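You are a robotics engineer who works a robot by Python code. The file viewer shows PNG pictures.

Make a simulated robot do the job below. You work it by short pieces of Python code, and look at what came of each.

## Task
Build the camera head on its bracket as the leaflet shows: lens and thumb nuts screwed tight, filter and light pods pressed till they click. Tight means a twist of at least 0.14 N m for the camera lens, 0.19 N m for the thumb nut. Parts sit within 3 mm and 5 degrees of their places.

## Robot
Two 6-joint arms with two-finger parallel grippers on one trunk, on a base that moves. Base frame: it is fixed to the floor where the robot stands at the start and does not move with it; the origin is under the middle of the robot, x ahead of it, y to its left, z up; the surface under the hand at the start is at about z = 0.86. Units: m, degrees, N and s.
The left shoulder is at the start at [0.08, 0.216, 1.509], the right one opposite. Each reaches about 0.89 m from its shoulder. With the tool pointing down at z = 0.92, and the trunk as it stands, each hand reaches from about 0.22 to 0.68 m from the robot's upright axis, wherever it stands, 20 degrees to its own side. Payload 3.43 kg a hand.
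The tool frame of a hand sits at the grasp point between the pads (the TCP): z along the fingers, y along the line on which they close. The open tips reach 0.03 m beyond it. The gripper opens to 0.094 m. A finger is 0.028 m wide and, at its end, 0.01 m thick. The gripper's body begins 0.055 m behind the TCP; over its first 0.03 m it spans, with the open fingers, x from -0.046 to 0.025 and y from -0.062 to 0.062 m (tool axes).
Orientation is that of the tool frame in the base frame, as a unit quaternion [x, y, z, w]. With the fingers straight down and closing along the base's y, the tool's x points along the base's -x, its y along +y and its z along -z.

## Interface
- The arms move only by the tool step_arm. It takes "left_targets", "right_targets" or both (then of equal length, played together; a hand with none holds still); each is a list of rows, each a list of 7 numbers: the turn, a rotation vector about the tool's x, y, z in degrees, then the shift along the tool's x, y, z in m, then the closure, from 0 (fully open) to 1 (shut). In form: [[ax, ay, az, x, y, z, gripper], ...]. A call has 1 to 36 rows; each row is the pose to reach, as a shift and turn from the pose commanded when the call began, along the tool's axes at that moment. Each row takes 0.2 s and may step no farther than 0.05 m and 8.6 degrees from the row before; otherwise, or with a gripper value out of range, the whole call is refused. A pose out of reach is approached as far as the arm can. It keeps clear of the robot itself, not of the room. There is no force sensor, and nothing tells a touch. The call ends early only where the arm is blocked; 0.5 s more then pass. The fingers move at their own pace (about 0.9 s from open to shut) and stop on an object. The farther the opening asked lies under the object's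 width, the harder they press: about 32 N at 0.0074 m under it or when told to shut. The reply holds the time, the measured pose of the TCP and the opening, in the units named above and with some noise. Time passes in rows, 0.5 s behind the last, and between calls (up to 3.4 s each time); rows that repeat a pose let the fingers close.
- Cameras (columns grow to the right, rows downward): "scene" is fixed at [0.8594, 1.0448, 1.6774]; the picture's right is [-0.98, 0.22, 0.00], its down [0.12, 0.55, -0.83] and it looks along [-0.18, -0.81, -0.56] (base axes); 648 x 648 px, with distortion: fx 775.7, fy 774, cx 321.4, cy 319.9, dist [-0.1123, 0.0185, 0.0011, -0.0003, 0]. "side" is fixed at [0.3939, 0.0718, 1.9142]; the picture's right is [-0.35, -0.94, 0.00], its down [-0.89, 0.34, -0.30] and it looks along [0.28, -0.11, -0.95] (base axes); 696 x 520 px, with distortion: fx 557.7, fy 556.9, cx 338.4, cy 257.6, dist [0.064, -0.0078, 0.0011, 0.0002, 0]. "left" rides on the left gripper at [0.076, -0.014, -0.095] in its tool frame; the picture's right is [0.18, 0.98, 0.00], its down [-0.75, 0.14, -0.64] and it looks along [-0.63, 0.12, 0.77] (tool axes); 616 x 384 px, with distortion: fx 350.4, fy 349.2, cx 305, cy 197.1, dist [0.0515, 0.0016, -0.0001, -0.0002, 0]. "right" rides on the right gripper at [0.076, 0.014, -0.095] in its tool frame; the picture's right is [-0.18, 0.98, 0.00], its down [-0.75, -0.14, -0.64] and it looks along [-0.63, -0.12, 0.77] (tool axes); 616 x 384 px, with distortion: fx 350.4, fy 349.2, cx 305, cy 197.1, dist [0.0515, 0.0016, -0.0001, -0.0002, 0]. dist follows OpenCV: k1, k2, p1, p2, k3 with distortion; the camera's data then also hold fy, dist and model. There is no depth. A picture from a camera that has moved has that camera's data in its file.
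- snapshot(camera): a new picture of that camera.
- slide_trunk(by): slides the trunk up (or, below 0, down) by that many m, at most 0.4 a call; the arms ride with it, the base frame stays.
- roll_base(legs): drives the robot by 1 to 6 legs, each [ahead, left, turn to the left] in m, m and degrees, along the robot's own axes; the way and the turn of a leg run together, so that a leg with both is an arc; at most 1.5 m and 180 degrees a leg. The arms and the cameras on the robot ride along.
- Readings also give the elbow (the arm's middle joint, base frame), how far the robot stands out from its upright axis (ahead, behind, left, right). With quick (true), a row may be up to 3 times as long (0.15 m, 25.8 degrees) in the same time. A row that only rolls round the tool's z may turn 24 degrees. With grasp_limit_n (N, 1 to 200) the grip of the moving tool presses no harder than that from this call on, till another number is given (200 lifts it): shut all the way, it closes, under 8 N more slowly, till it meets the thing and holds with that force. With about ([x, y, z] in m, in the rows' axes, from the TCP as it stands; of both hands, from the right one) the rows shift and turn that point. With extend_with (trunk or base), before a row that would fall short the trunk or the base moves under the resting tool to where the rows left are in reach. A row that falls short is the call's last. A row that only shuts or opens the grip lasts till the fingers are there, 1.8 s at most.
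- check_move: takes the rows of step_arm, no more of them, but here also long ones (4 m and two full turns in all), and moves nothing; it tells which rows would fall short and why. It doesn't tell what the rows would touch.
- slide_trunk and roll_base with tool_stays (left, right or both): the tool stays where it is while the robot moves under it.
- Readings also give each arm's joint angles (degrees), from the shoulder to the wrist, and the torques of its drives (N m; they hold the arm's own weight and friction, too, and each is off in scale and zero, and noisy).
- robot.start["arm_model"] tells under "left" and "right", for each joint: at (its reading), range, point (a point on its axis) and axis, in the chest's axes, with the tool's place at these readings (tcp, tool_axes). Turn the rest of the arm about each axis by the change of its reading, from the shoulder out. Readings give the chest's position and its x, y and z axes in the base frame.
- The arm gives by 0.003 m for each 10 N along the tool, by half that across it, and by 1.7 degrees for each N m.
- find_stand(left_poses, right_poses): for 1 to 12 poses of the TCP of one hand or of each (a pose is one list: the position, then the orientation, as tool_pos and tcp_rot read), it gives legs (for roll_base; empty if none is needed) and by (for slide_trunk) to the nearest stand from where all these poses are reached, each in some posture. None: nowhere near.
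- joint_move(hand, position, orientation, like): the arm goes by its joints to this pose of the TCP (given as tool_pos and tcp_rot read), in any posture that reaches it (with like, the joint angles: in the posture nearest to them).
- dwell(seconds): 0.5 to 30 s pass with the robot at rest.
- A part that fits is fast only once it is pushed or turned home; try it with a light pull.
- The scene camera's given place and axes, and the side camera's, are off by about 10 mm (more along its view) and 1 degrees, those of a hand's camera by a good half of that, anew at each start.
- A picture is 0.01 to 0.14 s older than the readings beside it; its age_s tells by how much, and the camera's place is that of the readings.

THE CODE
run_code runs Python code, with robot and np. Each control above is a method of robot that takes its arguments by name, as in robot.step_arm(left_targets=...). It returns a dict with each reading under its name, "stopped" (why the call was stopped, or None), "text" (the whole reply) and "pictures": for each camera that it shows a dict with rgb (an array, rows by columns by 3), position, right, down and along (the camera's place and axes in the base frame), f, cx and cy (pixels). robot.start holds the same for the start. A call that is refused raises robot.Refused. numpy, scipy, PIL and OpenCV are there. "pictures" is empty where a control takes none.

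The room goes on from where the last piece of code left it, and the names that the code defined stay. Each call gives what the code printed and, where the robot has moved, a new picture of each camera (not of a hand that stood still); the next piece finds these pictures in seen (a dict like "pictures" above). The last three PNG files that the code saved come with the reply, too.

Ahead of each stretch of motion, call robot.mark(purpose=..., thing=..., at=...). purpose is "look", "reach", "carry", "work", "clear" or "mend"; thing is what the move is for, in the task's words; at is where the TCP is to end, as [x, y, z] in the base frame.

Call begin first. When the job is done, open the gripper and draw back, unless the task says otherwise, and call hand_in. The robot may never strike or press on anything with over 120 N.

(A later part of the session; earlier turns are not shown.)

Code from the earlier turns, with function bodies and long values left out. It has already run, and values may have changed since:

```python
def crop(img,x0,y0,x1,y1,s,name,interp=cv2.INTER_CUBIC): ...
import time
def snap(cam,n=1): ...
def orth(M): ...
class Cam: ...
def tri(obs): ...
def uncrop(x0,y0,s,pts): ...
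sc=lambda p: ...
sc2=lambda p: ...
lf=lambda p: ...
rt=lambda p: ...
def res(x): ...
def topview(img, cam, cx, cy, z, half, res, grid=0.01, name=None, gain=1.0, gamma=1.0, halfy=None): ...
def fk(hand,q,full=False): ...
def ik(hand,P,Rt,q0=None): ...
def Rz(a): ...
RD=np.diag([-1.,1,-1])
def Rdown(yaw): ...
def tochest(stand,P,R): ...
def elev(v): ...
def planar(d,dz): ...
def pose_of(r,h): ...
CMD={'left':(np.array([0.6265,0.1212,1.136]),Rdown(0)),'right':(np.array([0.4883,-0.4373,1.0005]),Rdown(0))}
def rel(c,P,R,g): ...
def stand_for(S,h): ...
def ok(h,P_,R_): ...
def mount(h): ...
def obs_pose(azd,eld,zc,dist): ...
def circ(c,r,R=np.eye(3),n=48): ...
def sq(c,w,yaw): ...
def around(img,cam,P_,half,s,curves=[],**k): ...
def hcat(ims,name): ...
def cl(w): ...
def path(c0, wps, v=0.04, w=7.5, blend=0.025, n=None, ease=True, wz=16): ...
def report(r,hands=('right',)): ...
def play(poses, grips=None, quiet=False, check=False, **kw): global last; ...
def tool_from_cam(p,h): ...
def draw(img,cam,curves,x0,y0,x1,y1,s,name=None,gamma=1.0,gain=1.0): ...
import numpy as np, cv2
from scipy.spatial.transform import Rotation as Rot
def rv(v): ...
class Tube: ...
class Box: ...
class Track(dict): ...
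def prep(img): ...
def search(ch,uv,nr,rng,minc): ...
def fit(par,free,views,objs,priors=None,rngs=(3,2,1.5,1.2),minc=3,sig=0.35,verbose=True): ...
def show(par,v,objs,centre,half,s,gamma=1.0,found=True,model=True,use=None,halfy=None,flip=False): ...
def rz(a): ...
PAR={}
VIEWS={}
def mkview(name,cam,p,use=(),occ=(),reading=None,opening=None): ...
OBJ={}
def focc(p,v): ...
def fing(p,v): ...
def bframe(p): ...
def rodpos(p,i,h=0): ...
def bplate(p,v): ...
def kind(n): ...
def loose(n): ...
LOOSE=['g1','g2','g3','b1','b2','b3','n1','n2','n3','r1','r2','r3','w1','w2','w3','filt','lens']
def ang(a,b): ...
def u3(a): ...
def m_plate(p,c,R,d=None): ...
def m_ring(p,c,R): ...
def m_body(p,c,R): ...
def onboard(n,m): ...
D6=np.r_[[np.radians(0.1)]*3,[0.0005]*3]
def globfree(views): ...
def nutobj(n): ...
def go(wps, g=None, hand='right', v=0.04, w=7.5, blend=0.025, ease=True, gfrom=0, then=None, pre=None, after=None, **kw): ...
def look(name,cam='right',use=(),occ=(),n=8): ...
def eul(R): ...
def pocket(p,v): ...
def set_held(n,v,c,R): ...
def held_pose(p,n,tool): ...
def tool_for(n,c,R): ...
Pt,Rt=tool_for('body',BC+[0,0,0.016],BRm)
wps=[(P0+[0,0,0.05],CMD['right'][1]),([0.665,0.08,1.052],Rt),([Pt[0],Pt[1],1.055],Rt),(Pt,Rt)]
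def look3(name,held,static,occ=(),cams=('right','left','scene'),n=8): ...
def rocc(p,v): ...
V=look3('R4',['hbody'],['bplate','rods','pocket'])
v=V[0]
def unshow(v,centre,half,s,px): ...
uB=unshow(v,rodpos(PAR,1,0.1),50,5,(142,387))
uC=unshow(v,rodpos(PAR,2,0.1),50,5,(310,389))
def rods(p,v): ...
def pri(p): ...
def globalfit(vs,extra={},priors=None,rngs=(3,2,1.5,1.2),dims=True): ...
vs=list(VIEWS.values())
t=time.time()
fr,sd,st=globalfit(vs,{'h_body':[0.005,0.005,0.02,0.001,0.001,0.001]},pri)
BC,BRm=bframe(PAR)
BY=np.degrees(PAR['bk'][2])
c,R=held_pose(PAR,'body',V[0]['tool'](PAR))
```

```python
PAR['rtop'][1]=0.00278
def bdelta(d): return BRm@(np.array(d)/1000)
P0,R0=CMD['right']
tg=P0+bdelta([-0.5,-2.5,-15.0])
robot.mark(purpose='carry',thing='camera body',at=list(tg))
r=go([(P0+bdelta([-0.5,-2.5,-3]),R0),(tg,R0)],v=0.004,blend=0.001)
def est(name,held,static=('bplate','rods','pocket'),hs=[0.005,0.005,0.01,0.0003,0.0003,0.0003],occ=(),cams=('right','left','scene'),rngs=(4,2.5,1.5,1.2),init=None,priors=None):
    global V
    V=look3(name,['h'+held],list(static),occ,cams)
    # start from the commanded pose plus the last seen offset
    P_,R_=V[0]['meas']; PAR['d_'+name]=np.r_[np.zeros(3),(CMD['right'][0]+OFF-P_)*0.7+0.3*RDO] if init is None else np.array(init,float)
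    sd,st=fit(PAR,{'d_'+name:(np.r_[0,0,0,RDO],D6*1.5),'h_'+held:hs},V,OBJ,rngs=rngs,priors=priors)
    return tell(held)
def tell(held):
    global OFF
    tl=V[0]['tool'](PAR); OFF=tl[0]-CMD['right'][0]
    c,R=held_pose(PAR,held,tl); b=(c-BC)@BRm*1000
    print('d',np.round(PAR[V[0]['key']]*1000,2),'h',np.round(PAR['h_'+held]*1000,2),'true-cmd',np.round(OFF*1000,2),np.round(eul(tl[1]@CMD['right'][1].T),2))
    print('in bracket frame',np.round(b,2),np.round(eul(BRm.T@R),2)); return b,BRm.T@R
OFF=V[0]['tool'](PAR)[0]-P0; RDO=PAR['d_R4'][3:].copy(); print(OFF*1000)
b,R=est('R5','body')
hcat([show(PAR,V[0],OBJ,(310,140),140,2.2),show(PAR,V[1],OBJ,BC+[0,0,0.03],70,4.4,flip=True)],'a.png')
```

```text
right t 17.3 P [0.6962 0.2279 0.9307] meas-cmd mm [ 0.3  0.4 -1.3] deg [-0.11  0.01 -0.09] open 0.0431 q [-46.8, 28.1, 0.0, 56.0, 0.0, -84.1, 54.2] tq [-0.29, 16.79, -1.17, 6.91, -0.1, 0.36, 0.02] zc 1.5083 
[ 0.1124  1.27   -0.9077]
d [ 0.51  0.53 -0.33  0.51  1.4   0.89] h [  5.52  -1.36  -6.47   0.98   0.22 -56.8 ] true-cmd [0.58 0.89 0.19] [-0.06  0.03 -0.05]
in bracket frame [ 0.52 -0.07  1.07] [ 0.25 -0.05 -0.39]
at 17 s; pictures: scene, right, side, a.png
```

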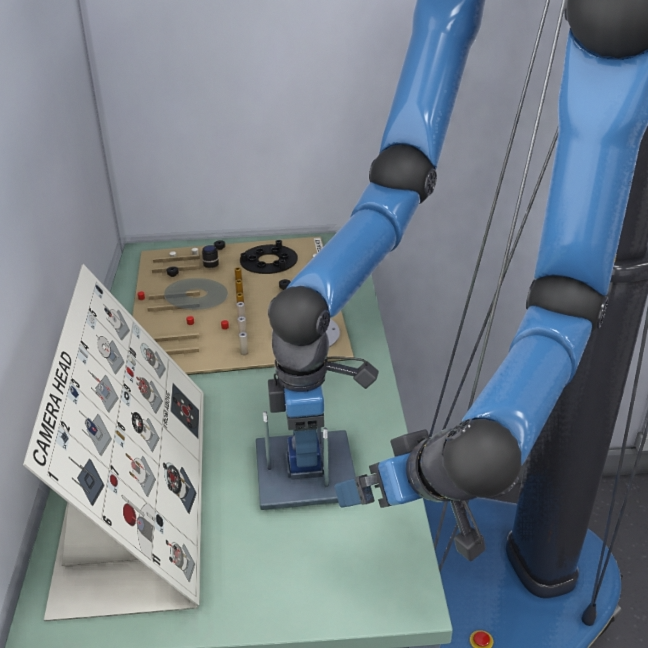

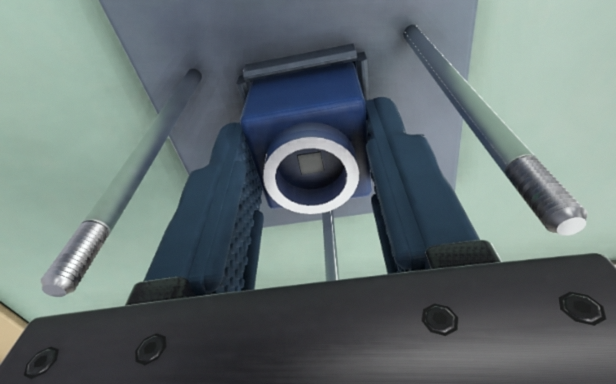

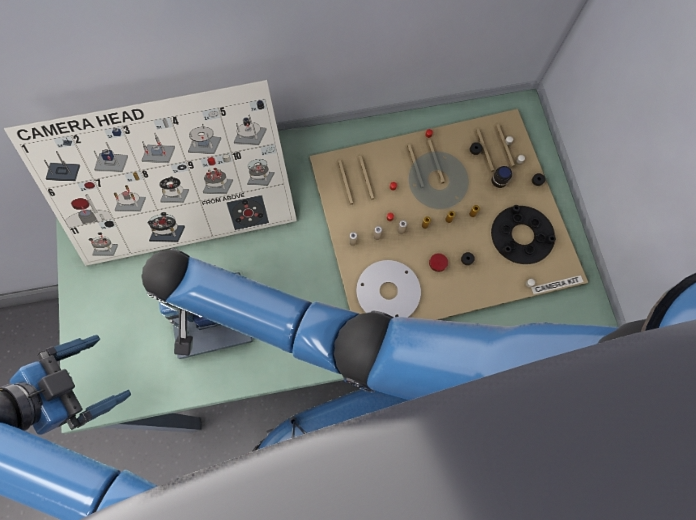

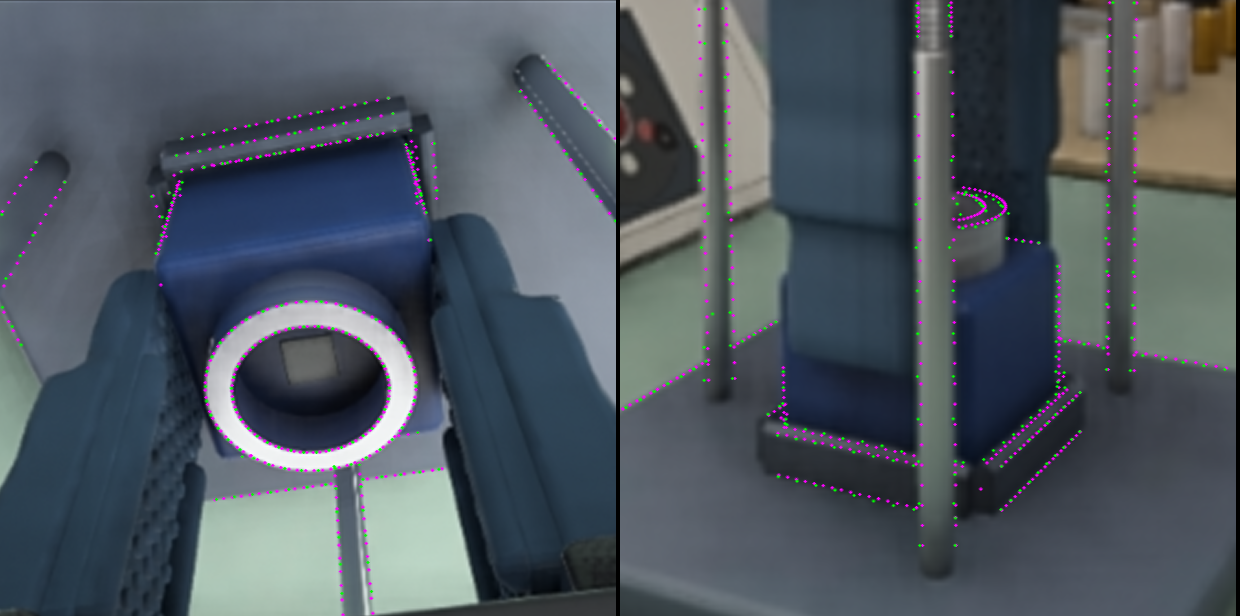

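```python
ZB=float(PAR['zb']); BZ=float(PAR['bz'])
P0,R0=CMD['right']
robot.mark(purpose='clear',thing='camera body',at=list(P0+[0,0,0.09]))
r=go([(P0-[0,0,0.0008],R0)],then=cl(0.056),quiet=True)
P0=CMD['right'][0]
g=PAR['xy_g1']; tg=np.array([g[0],g[1],ZB+0.028+0.030]); Rg=Rdown(-6.5)
robot.mark(purpose='reach',thing='grey spacer',at=list(tg))
r=go([([P0[0],P0[1],1.04],R0),([0.715,0.11,1.035],R0),([g[0],g[1],0.975],Rg),(tg,Rg)],g=cl(0.032),gfrom=5,blend=0.02)
def pickview(name,target,use,rngs=(5,3,2,1.2),tsig=0.002):
    # fit the tool pose and the target's place; print the target in the level tool frame
    global V
    v=look(name,use=use); V=[v]; key='xy_'+target if 'xy_'+target in PAR else 'p_'+target
    P_,R_=v['meas']; PAR[v['key']]=np.r_[0,0,0,(CMD['right'][0]-P_)*0.5]
    sd,st=fit(PAR,{v['key']:(np.zeros(6),D6*1.5),key:tsig if key[0]=='x' else [tsig,tsig,0.02]},[v],OBJ,rngs=rngs)
    P_,R_=v['tool'](PAR); c=np.array([*PAR[key][:2],ZB])
    print('d',np.round(PAR[v['key']]*1000,2),'true-cmd',np.round((P_-CMD['right'][0])*1000,2),np.round(eul(R_@CMD['right'][1].T),2),'target',PAR[key],'in hand',np.round((c-P_)@(R_@RD)*1000,2))
    print([(s[1],s[2],round(s[3],2)) for s in st]); return v
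v=pickview('R6','g1',['g1','g2','g3','r1','r2','b1','b2','plate'])
hcat([show(PAR,v,OBJ,(300,130),170,3,halfy=130)],'a.png')
```

```text
right t 21.5 P [ 0.737  -0.0789  0.9246] meas-cmd mm [ 0.1  0.6 -2.6] deg [-0.22  0.13 -0.38] open 0.0324 q [-10.0, 7.1, 0.0, 85.3, -0.3, -92.5, 16.8] tq [-1.15, 10.73, -0.03, 7.53, -0.03, 0.1, 0.02] zc 1.5076 
d [ 1.37  1.02 -5.56  1.02  1.03 -0.12] true-cmd [ 1.02  0.68 -2.71] [-0.19  0.2  -0.68] target [ 0.7369 -0.0797] in hand [ -0.73  -0.85 -55.3 ]
[('g1', 57, np.float64(0.4)), ('g2', 39, np.float64(0.29)), ('g3', 63, np.float64(0.26)), ('r1', 36, np.float64(0.17)), ('b1', 9, np.float64(0.59)), ('plate', 4, np.float64(0.51))]
at 21 s; pictures: scene, right, side, a.png
```

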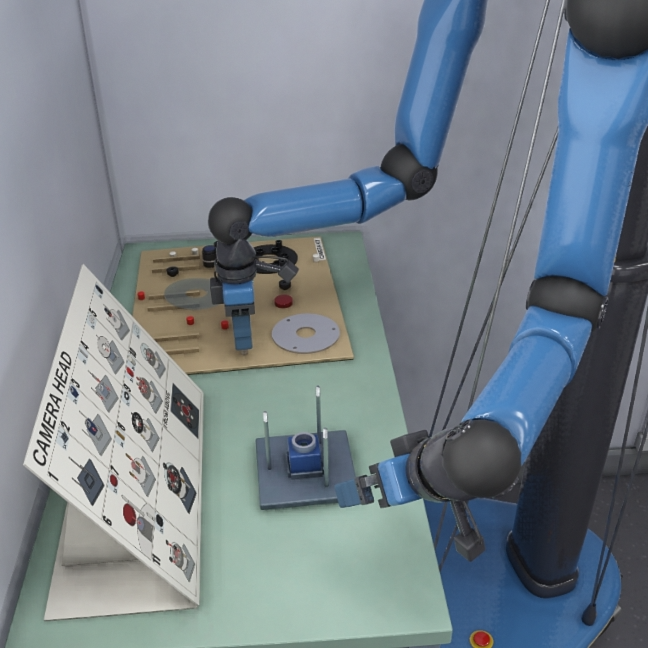

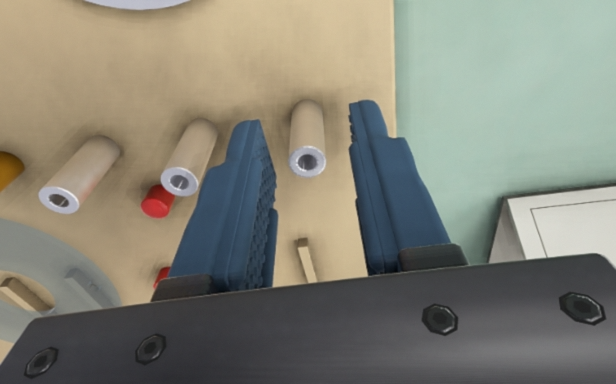

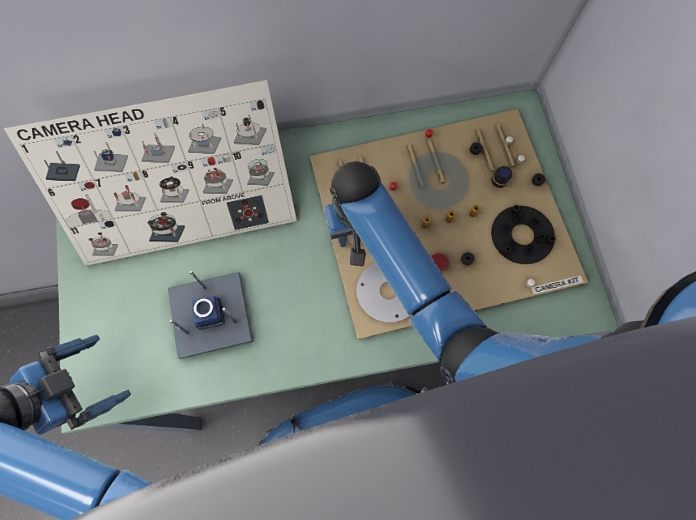

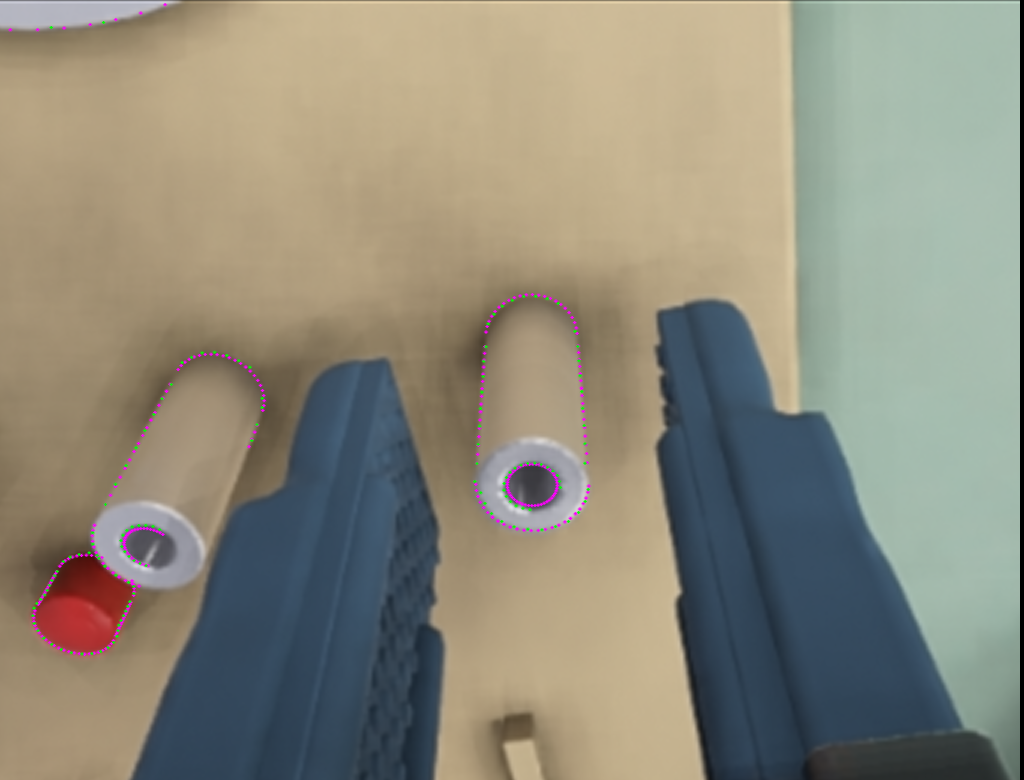

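```python
def tdelta(d): return CMD['right'][1]@RD@(np.array(d)/1000)
P0,R0=CMD['right']
r=go([(P0+tdelta([-0.3,-0.8,2.0]),R0)],then=1.0,ease=False)
def held_tube(n,k):
    def f(p,v):
        c,R=held_pose(p,n,VIEWS[v['via']]['tool'](p)); ro,ri,h=p['dim_'+k][:3]
        return [Tube(c,ro,h,ri if ri>0.001 else 0,R,e='tibs' if v['kind']=='right' else 'Tbs',n=30)]
    OBJ['h'+n]=f
def gripview(name,n,use,z0=None,guess=None,rngs=(4,2.5,1.5,1.2),hs=[0.01,0.01,0,0.001,0.001,0]):
    # part still standing on the board: fit tool pose and in-hand pose, with its foot on the board
    global V
    v=look(name,use=['h'+n]+list(use)); v['via']=name; V=[v]; z0=ZB if z0 is None else z0
    P_,R_=v['meas']; PAR[v['key']]=np.r_[0,0,0,0.0005,0.0005,0]
    PAR['h_'+n]=np.array([0,0,0,0,0,z0-P_[2]]) if guess is None else np.array(guess,float)
    def pr(p):
        c,R=held_pose(p,n,v['tool'](p)); return np.array([(c[2]-z0)/0.0001])
    hs=np.array(hs,float); hs[5]=0.003
    sd,st=fit(PAR,{v['key']:(np.zeros(6),D6*1.5),'h_'+n:hs},[v],OBJ,rngs=rngs,priors=pr)
    P_,R_=v['tool'](PAR)
    print('d',np.round(PAR[v['key']]*1000,2),'true-cmd',np.round((P_-CMD['right'][0])*1000,2),np.round(eul(R_@CMD['right'][1].T),2),'h',np.round(PAR['h_'+n]*1000,2),[(s[1],s[2],float(round(s[3],2))) for s in st]); return v
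held_tube('g1','g')
v=gripview('R7','g1',['g2','g3','r1','r2','b1','plate'])
im1=show(PAR,v,OBJ,(308,140),60,4)
# the body in its pocket
PAR['s_body']=np.zeros(6)
def seat_pose(p,n):
    c,R=bframe(p); s=p['s_'+n]; return c+R@s[3:],R@rv(s[:3])
OBJ['sbody']=lambda p,v:m_body(p,*seat_pose(p,'body'))
def lookfix(name,use,occ=(),cams=('left','scene','side'),n=8):
    out=[]
    for c in cams:
        p=snap(c,n)
        if c=='left': v=dict(VIEWS['L2'],name=name+'L',img=p['f32'],ch=prep(p['f32']),use=list(use),occ=['focc']+list(occ))
        else: v=mkview(name+c,c,p,use,occ)
        out.append(v)
    return out
W=lookfix('F1',['sbody'],['rods','pocket'])
sd,st=fit(PAR,{'s_body':[0.003,0.003,0.03,0.001,0.001,0.001]},W,OBJ); print('body seat',PAR['s_body']*1000,sd['s_body']*1000)
hcat([im1,show(PAR,W[0],OBJ,BC+[0,0,0.03],48,5,flip=True)],'a.png')
```

```text
right t 22.3 P [ 0.7393 -0.0811  0.9257] meas-cmd mm [ 2.8 -0.9 -3.5] deg [-0.34  0.13  0.19] open 0.0129 q [-9.9, 7.0, 0.0, 85.7, -0.3, -92.9, 16.1] tq [-0.56, 11.58, 0.08, 6.87, 0.01, 0.02, -0.06] zc 1.5076 
d [-0.16  0.13 -1.84 -0.8   0.89  0.04] true-cmd [ 0.79  0.26 -3.18] [-0.32  0.14  0.12] h [ 14.44   4.29   0.    -0.5    0.41 -56.82] [('hg1', 55, 0.27), ('g2', 61, 0.33), ('g3', 60, 0.52), ('r1', 37, 0.28), ('r2', 40, 0.23), ('b1', 15, 0.85), ('plate', 4, 0.15)]
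body seat [  0.8467   0.3588 -10.4479   0.4004   0.0837   0.6081] [2.6225 2.3835 7.3799 0.1114 0.1628 0.1051]
at 22 s; pictures: scene, right, side, a.png
```

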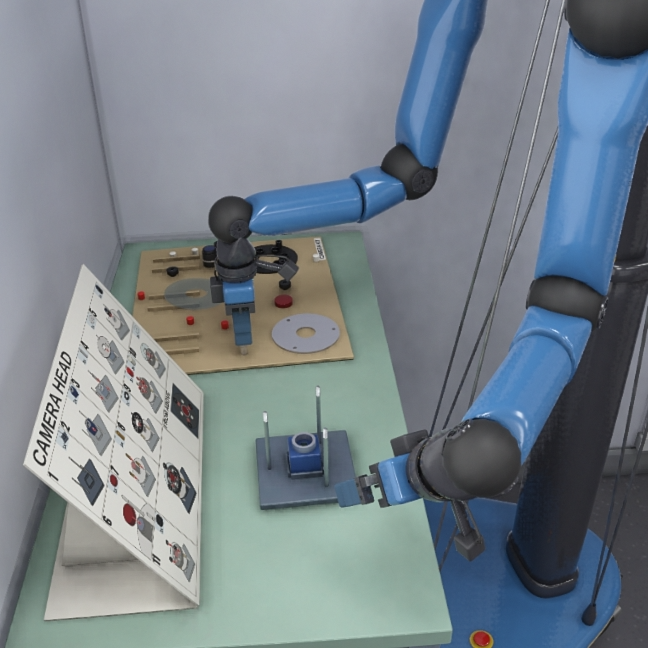

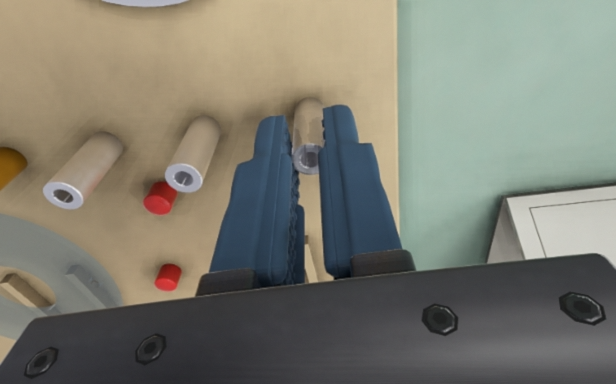

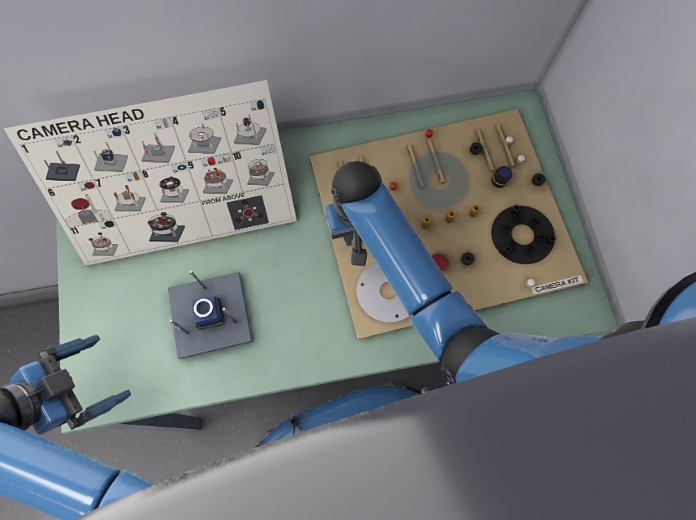

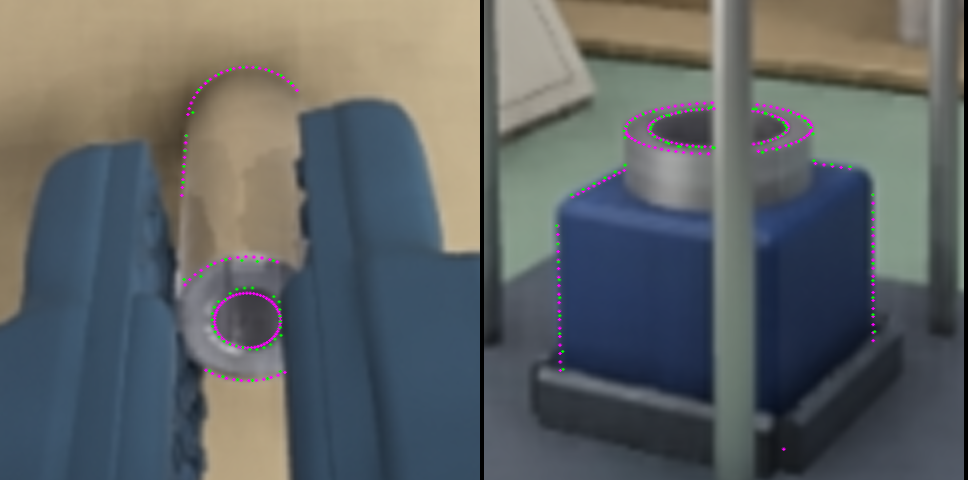

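```python
RODH=PAR['rod'][2]
def carry(n,c,yaw,lift=0.05,zover=None,via=None,thing='',off=np.zeros(3),level=False,v=0.04):
    # bring the held part's foot to c, tool straight down with the given yaw
    Rt=Rdown(yaw) if np.isscalar(yaw) else yaw; Pt=np.array(c)-Rt@RD@PAR['h_'+n][3:]-off
    P0,R0=CMD['right']; zo=Pt[2]+0.012 if zover is None else zover
    d=Pt-P0; d[2]=0; d/=np.linalg.norm(d)
    pre=Pt-d*0.13; pre[2]=zo
    wps=[(P0+[0,0,lift],R0)]+(via or [])+[(pre,Rt),([Pt[0],Pt[1],zo],Rt),(Pt,Rt)]
    robot.mark(purpose='carry',thing=thing,at=[float(x) for x in Pt])
    return go(wps,blend=0.03,v=v)
r=carry('g1',rodpos(PAR,0,RODH+0.008),BY,thing='grey spacer')
OFF=np.array([0.0005,0.001,-0.0015]); RDO=np.array([0.0006,0.001,0.0004])
STAT=['bplate','rods','pocket','sbody']
b,R=est('R8','g1',STAT,hs=[0.01,0.01,0,0.0004,0.0004,0.0004])
def rodb(i): return (rodpos(PAR,i,RODH)-BC)@BRm*1000
print('to rod',b-rodb(0))
def two(c,name='a.png',hr=70,sr=4,hl=35,sl=8,gamma=1.0,**k): hcat([show(PAR,V[0],OBJ,c,hr,sr,gamma,**k),show(PAR,V[1],OBJ,c,hl,sl,gamma,flip=True,**k)],name)
two(rodpos(PAR,0,RODH+0.008))
```

```text
right t 25.2 P [0.7497 0.2212 1.046 ] meas-cmd mm [ 0.7 -0.2 -2.9] deg [ 0.01  0.23 -0.17] open 0.0129 q [-42.2, 33.6, 0.0, 67.4, 0.1, -101.2, 49.6] tq [0.08, 18.66, 0.12, 7.71, 0.08, 0.11, -0.04] zc 1.5092 
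d [-2.18  1.01  0.08  1.77  1.11  1.05] h [ 10.83  -7.43   0.    -0.06   0.67 -56.78] true-cmd [ 2.1   1.07 -2.13] [-0.17  0.27 -0.08]
in bracket frame [ 54.2    1.39 115.62] [ 0.42 -0.18 -0.08]
to rod [2.1346 1.3901 5.9044]
at 25 s; pictures: scene, right, side, a.png
```

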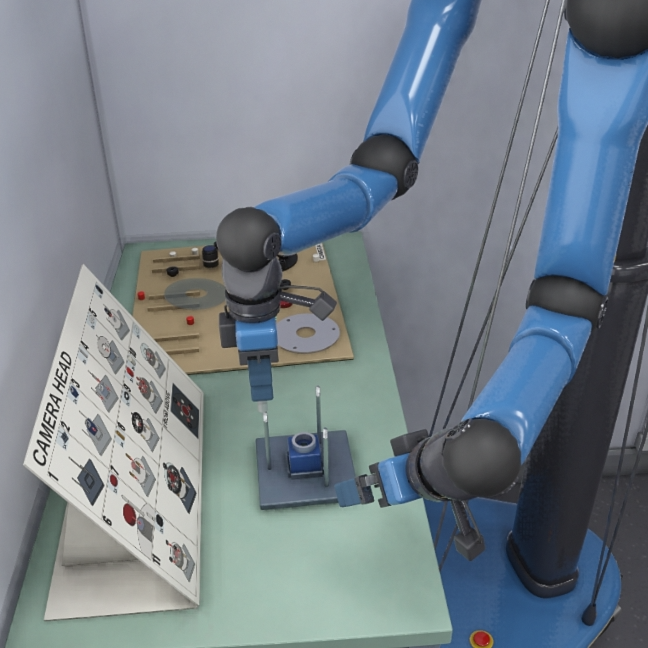

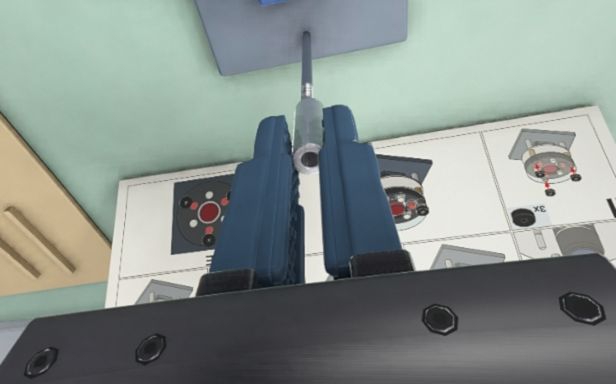

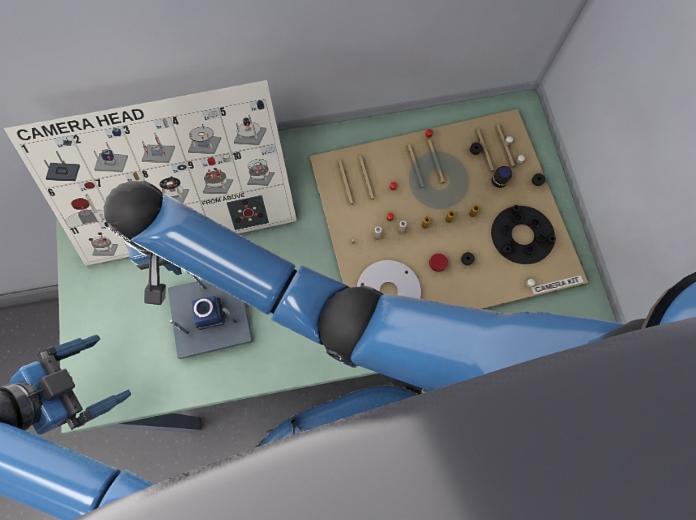

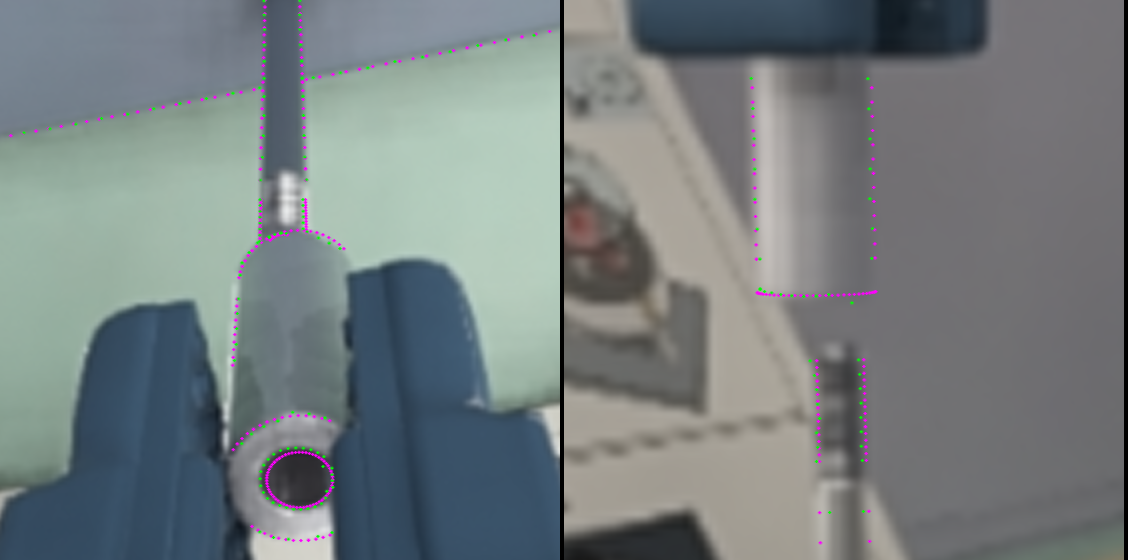

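```python
PAR['dim_g']=np.array([0.007,0.0035,0.040]); PAR['h_g1'][4]=0.0002; PAR['h_g1'][0]=0
sd,st=fit(PAR,{'d_R8':(np.r_[0,0,0,RDO],D6*1.5),'d_R7':(np.zeros(6),D6*1.5),'h_g1':[0.01,0.01,0,0.0004,0.0003,0.0004],'dim_g':[0.0001,0.0003,0.0001]},V+[VIEWS['R7']],OBJ,rngs=(1.5,1.2,1.0)); print(PAR['dim_g'],sd['h_g1']*1000)
b,R=tell('g1'); print(b-rodb(0))
w=lookfix('F2',[],cams=('scene','side'))
c=np.array([*PAR['xy_g1'],ZB])
hcat([show(PAR,V[0],OBJ,(308,130),50,6,found=False),show(PAR,w[0],OBJ,c,15,10),show(PAR,w[1],OBJ,c,15,10),show(PAR,V[1],OBJ,c,15,10,flip=True,model=False,found=False)],'a.png')
```

```text
[0.007  0.0034 0.04  ] [2.4128 2.8396 0.     0.1318 0.0836 0.2384]
d [-2.05  1.87  0.17  1.92  1.09  1.06] h [  7.41 -14.42   0.     0.02   0.32 -56.88] true-cmd [ 2.25  1.05 -2.12] [-0.16  0.32 -0.07]
in bracket frame [ 54.39   1.05 115.53] [ 0.23 -0.53 -0.07]
[2.3183 1.0461 5.8228]
at 25 s; pictures: a.png
```

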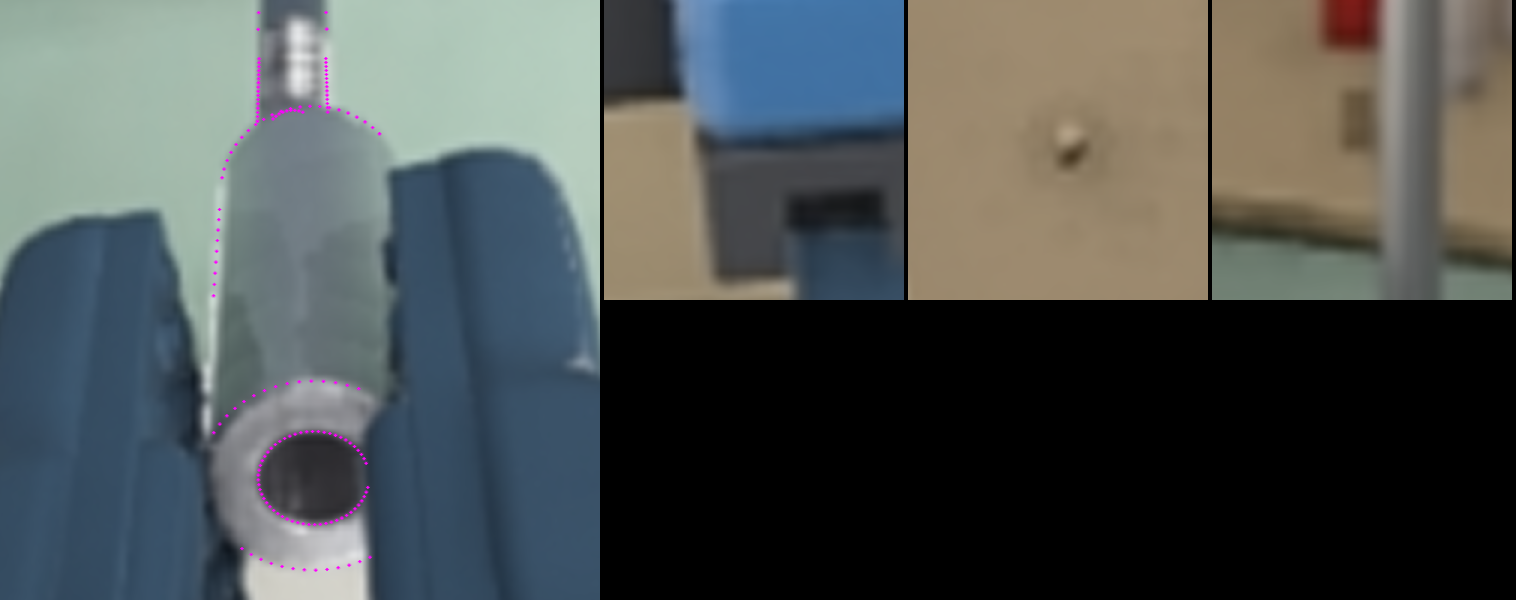

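```python
def insert(dxy,dz1,dz2,dxy2=(0,0),thing='',v=0.006,**k):
    P0,R0=CMD['right']; a=P0+bdelta([dxy[0],dxy[1],dz1]); tg=P0+bdelta([dxy[0]+dxy2[0],dxy[1]+dxy2[1],dz2])
    robot.mark(purpose='carry',thing=thing,at=[float(x) for x in tg])
    ps=path(CMD['right'],[(a,R0)],v=0.003,ease=False)+path((a,R0),[(tg,R0)],v=v)
    return play({'right':ps},**k)
r=insert((-2.3,-1.0),-2,-26,thing='grey spacer')
b,R=est('R9','g1',STAT,hs=[0.01,0.01,0,0.0004,0.0003,0.0004]); print(b-rodb(0))
two(rodpos(PAR,0,RODH-0.01))
```

```text
right t 27.1 P [0.7463 0.2207 1.0202] meas-cmd mm [-0.3  0.  -2.7] deg [ 0.11 -0.01  0.06] open 0.0129 q [-42.4, 32.5, 0.0, 64.7, 0.0, -97.2, 49.8] tq [-0.86, 17.34, 0.68, 6.39, 0.27, -0.43, 0.02] zc 1.5095 
d [-2.89 -0.95 -0.95  0.77  0.72  0.6 ] h [ 12.01 -16.2    0.     0.12   0.52 -56.95] true-cmd [ 0.66  1.1  -1.47] [-0.08 -0.11 -0.01]
in bracket frame [51.01  0.22 90.11] [ 0.62 -1.04 -0.02]
[ -1.0529   0.2168 -19.6026]
at 27 s; pictures: scene, right, side, a.png
```

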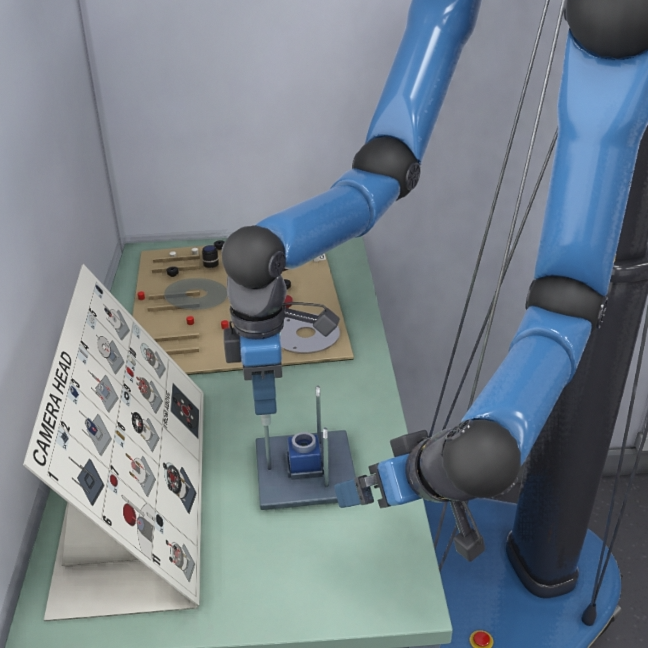

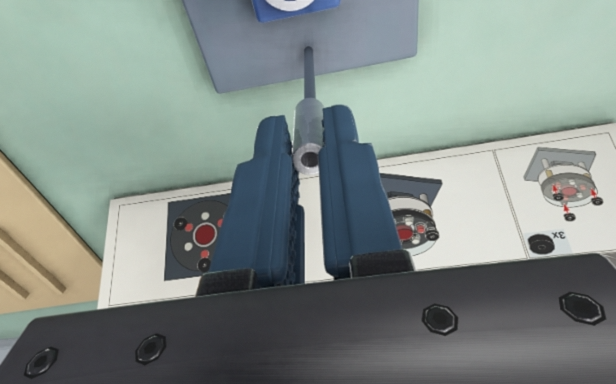

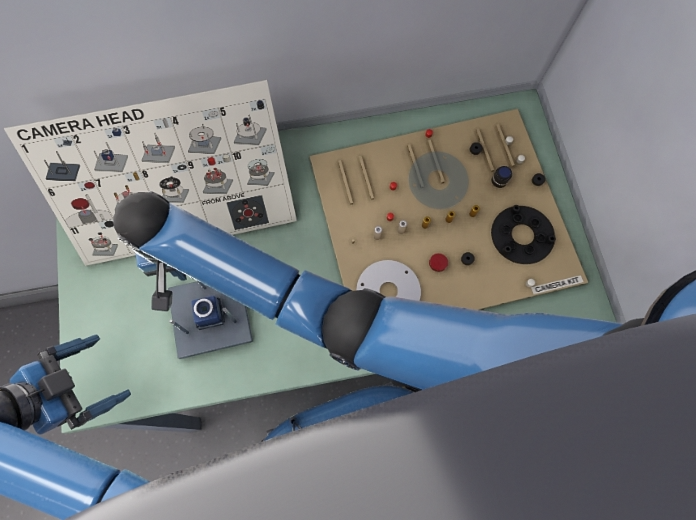

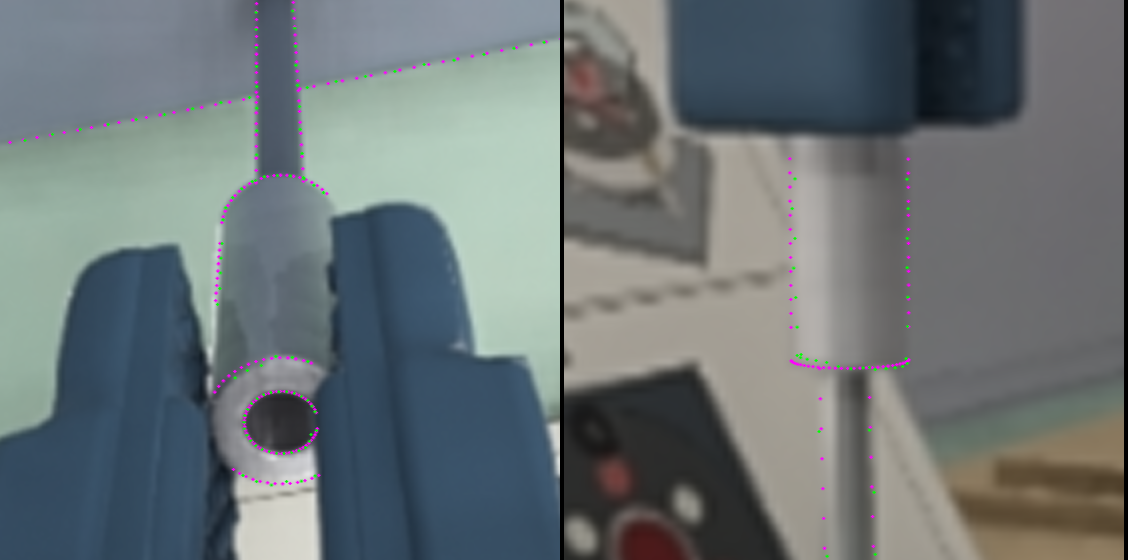

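```python
P0,R0=CMD['right']; tg=P0+bdelta([1.1,-0.1,-88.5])
robot.mark(purpose='carry',thing='grey spacer',at=list(tg))
r=go([(P0+bdelta([1.1,-0.1,-12]),R0),(tg,R0)],v=0.016,blend=0.005)
b,R=est('R10','g1',STAT,hs=[0.01,0.01,0,0.0004,0.0003,0.0004]); print(b-rodb(0))
two(rodpos(PAR,0,0.03),hr=100,sr=2.8,hl=45,sl=6.2)
```

```text
right t 29.0 P [0.7476 0.2204 0.9328] meas-cmd mm [-0.1 -0.  -1.6] deg [ 0.02  0.34 -0.05] open 0.0128 q [-42.2, 36.0, 0.0, 42.5, 0.2, -78.7, 49.6] tq [0.82, 19.14, 0.3, 6.11, -0.38, -0.19, -0.1] zc 1.5085 
d [-3.7  -2.03 -1.26  0.98  1.4   1.03] h [ 14.66  -4.96   0.     0.55   0.51 -57.  ] true-cmd [ 0.32  0.9  -0.82] [-0.2   0.19 -0.12]
in bracket frame [51.95 -0.29  2.21] [ 0.62 -0.12 -0.12]
[  -0.1132   -0.2877 -107.497 ]
at 29 s; pictures: scene, right, side, a.png
```

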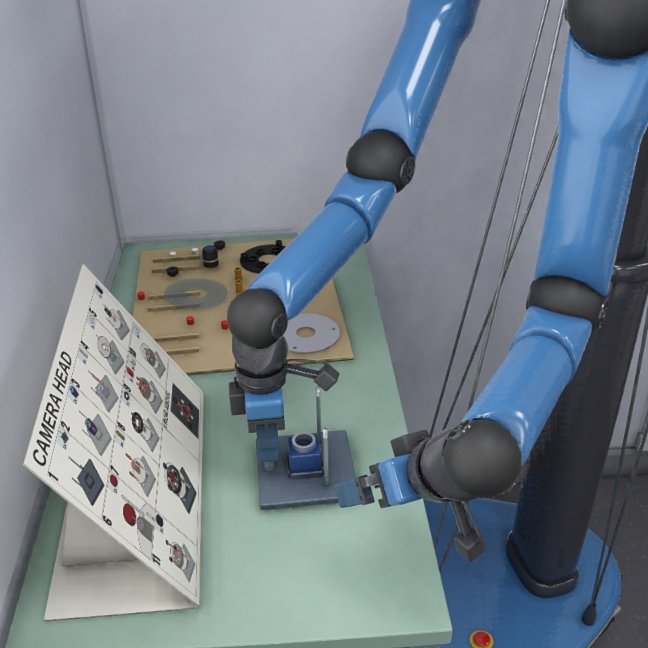

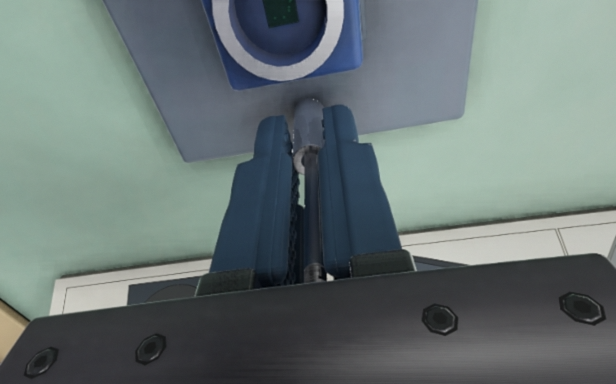

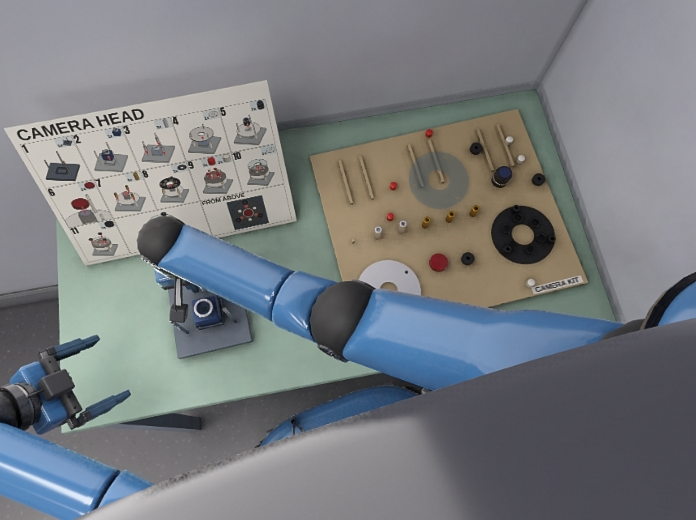

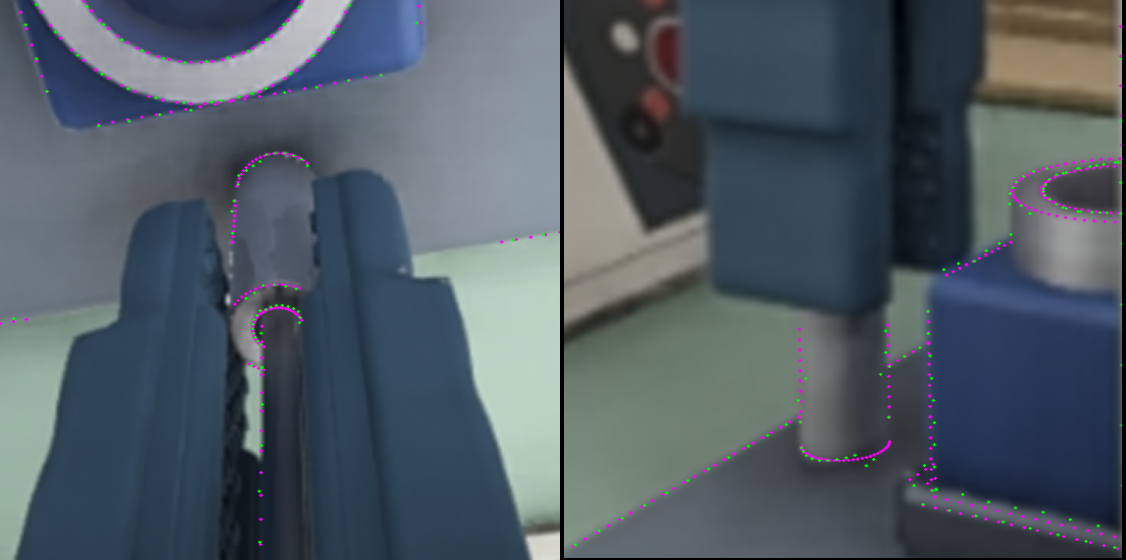

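```python
BOFF=np.array([0.0009,0.0005,-0.0027])
def release(dz,opening,thing,rise=0.09):
    P0,R0=CMD['right']; robot.mark(purpose='clear',thing=thing,at=[float(x) for x in P0+[0,0,rise]])
    return go([(P0+[0,0,dz/1000],R0)] if dz else [],then=cl(opening),quiet=True,ease=False)
def reach(tg,yaw,opening,thing,zup=1.04,above=0.05,close=1.0,gfrom=5,off=None,check=False,mid=None,**k):
    P0,R0=CMD['right']; Rg=Rdown(yaw) if np.isscalar(yaw) else yaw; tg=np.array(tg)-(BOFF if off is None else off)
    d=tg-P0; d[2]=0; L=np.linalg.norm(d); d/=L
    f=min(0.45,0.125/L); m=P0+d*L*f; m[2]=zup-0.003; Rm=R0@Rot.from_rotvec(Rot.from_matrix(R0.T@Rg).as_rotvec()*f).as_matrix()
    wps=[([P0[0],P0[1],zup],R0),(m,Rm)]+(mid or [])+[(tg+[0,0,above],Rg),(tg,Rg)]
    if not check: robot.mark(purpose='reach',thing=thing,at=[float(x) for x in tg])
    return go(wps,g=cl(opening),gfrom=gfrom,blend=0.02,then=close,check=check,**k)
release(-1.5,0.024,'grey spacer')
r=reach([*PAR['xy_g2'],ZB+0.058],-6.5,0.030,'grey spacer')
held_tube('g2','g')
v=gripview('R11','g2',['g3','r1','r2','b1','b2','b3','plate'],hs=[0.005,0.005,0,0.001,0.0003,0])
PAR['sz']=np.array([0.0])
def on_rod(k,i,z): return lambda p,v:[Tube(rodpos(p,i,z),p['dim_'+k][0],p['dim_'+k][2],p['dim_'+k][1],e='Tbs')]
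OBJ['sgA']=on_rod('g',0,0);OBJ['sgB']=on_rod('g',1,0);OBJ['sgC']=on_rod('g',2,0)
W=lookfix('F3',STAT+['sgA'],cams=('left',))
hcat([show(PAR,v,OBJ,(308,140),60,4),show(PAR,W[0],OBJ,BC+[0,0,0.05],80,3,flip=True)],'a.png')
```

```text
right t 34.3 P [ 0.7299 -0.129   0.9301] meas-cmd mm [-0.4  1.   0.2] deg [-0.33  0.25  0.08] open 0.0131 q [-2.9, 5.1, 0.0, 88.9, -0.2, -94.3, 9.2] tq [-0.49, 10.83, -0.71, 7.6, 0.04, 0.08, -0.06] zc 1.5085 
d [-4.81 -2.22  3.66 -0.25  1.58  0.8 ] true-cmd [-0.1   1.69  1.21] [-0.58  0.11  0.26] h [ -1.1   -0.54   0.     0.55  -0.15 -61.93] [('hg2', 53, 0.34), ('g3', 61, 0.13), ('b1', 60, 0.52), ('b2', 18, 0.1)]
at 34 s; pictures: scene, right, side, a.png
```

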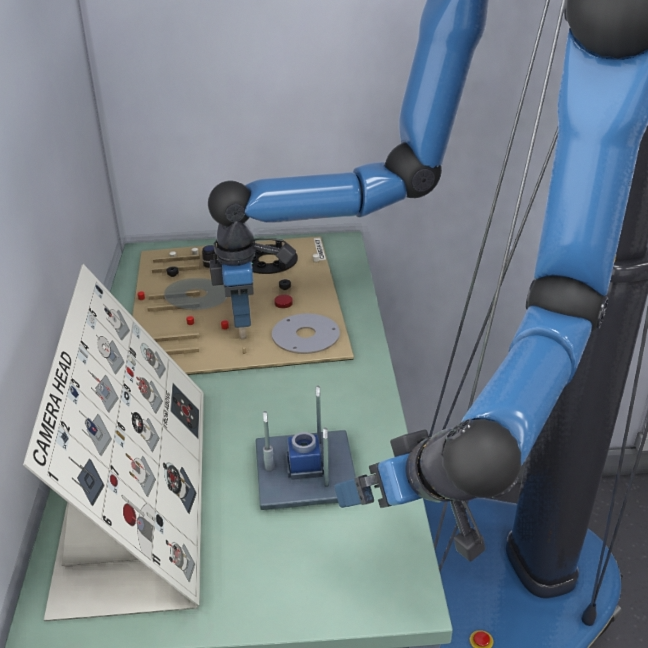

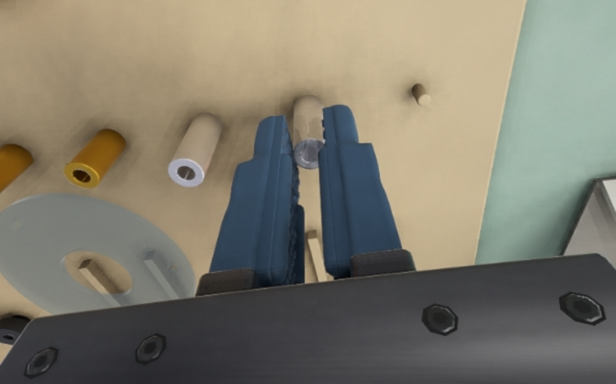

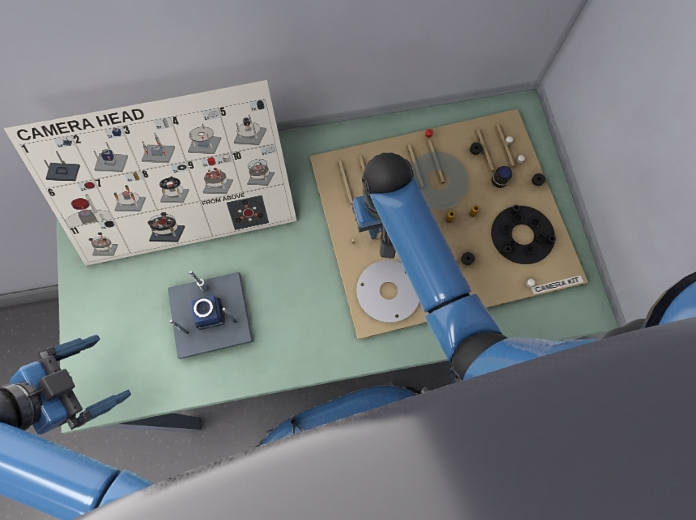

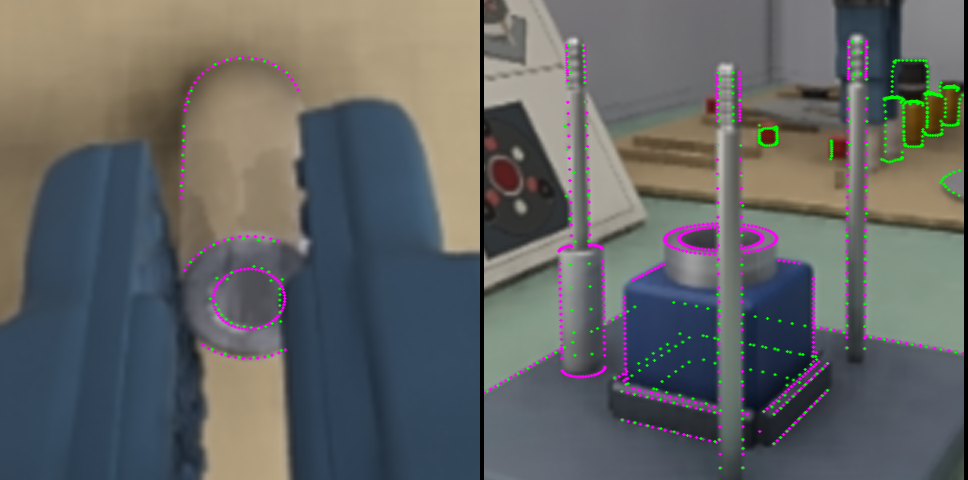

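```python
CMD['right']=(CMD['right'][0],rv(np.radians([-0.12,0.12,0]))@CMD['right'][1])
STAND=np.array([0.2643,0.0682,0.0,1.5085])
def qs(ps,hand='right'):
    q=np.array(last[hand+'_joint angles']); out=[]
    for P_,R_ in ps:
        q,e=ik(hand,*tochest(STAND,P_,R_),q); out.append(np.r_[q,e])
    return np.array(out)
def safe(ps):
    Q=qs(ps); bad=(Q[:,5].min()<-114.3) or Q[:,7].max()>1 or np.abs(Q[:,6]).max()>170 or Q[:,3].min()<22
    if bad: print(np.round(Q[:,[0,1,3,5,6,7]])); raise RuntimeError('joint limits')
def carry(n,c,yaw,lift=0.05,over=0.010,drop=0.022,via=None,thing='',off=None,v=0.04,pre=0.14,R=None):
    Rt=Rdown(yaw) if np.isscalar(yaw) else yaw; Pt=np.array(c)-Rt@RD@PAR['h_'+n][3:]-(KOFF if off is None else off)
    if R is not None: Pt,Rt=tool_for(n,c,R); Pt=Pt-(KOFF if off is None else off)
    P0,R0=CMD['right']; zo=Pt[2]+over
    d=Pt-P0; d[2]=0; d/=np.linalg.norm(d)
    p1=Pt-d*pre; p1[2]=zo-drop; p2=Pt-d*0.05; p2[2]=zo
    wps=[(P0+[0,0,lift],R0)]+(via or [])+[(p1,Rt),(p2,Rt)]
    top=np.array([Pt[0],Pt[1],zo])
    # fast part, then a slow vertical finish
    ps=path(CMD['right'],wps+[(top,Rt)],v=v,blend=0.028)+path((top,Rt),[(Pt,Rt)],v=0.006,ease=False)
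    safe(ps); robot.mark(purpose='carry',thing=thing,at=[float(x) for x in Pt])
    return play({'right':ps})
KOFF=np.array([0.0006,0.001,-0.0012])
STAT+=['sgA']
r=carry('g2',rodpos(PAR,1,RODH+0.007),BY+50,thing='grey spacer',over=0.006)
OFF=KOFF.copy()
b,R=est('R12','g2',STAT,hs=[0.01,0.01,0,0.0005,0.0003,0.0005]); print(b-rodb(1))
two(rodpos(PAR,1,RODH+0.008))
```

```text
right t 37.4 P [0.664  0.1859 1.0536] meas-cmd mm [-0.2 -0.  -0.6] deg [-0.32 -0.12 -0.15] open 0.013 q [-46.4, 19.0, 0.0, 92.1, -0.3, -111.3, 3.9] tq [-0.42, 15.03, 0.01, 7.7, 0.05, 0.15, -0.08] zc 1.5088 
d [ 1.47  0.24 -0.12  0.54  1.36  0.2 ] h [ -5.55  -4.67   0.     0.48  -0.21 -61.78] true-cmd [-0.37  1.36 -0.77] [-0.22 -0.11 -0.16]
in bracket frame [-26.9  -45.18 117.29] [-0.55 -0.2  49.84]
[-0.8657 -0.0887  7.5824]
at 37 s; pictures: scene, right, side, a.png
```

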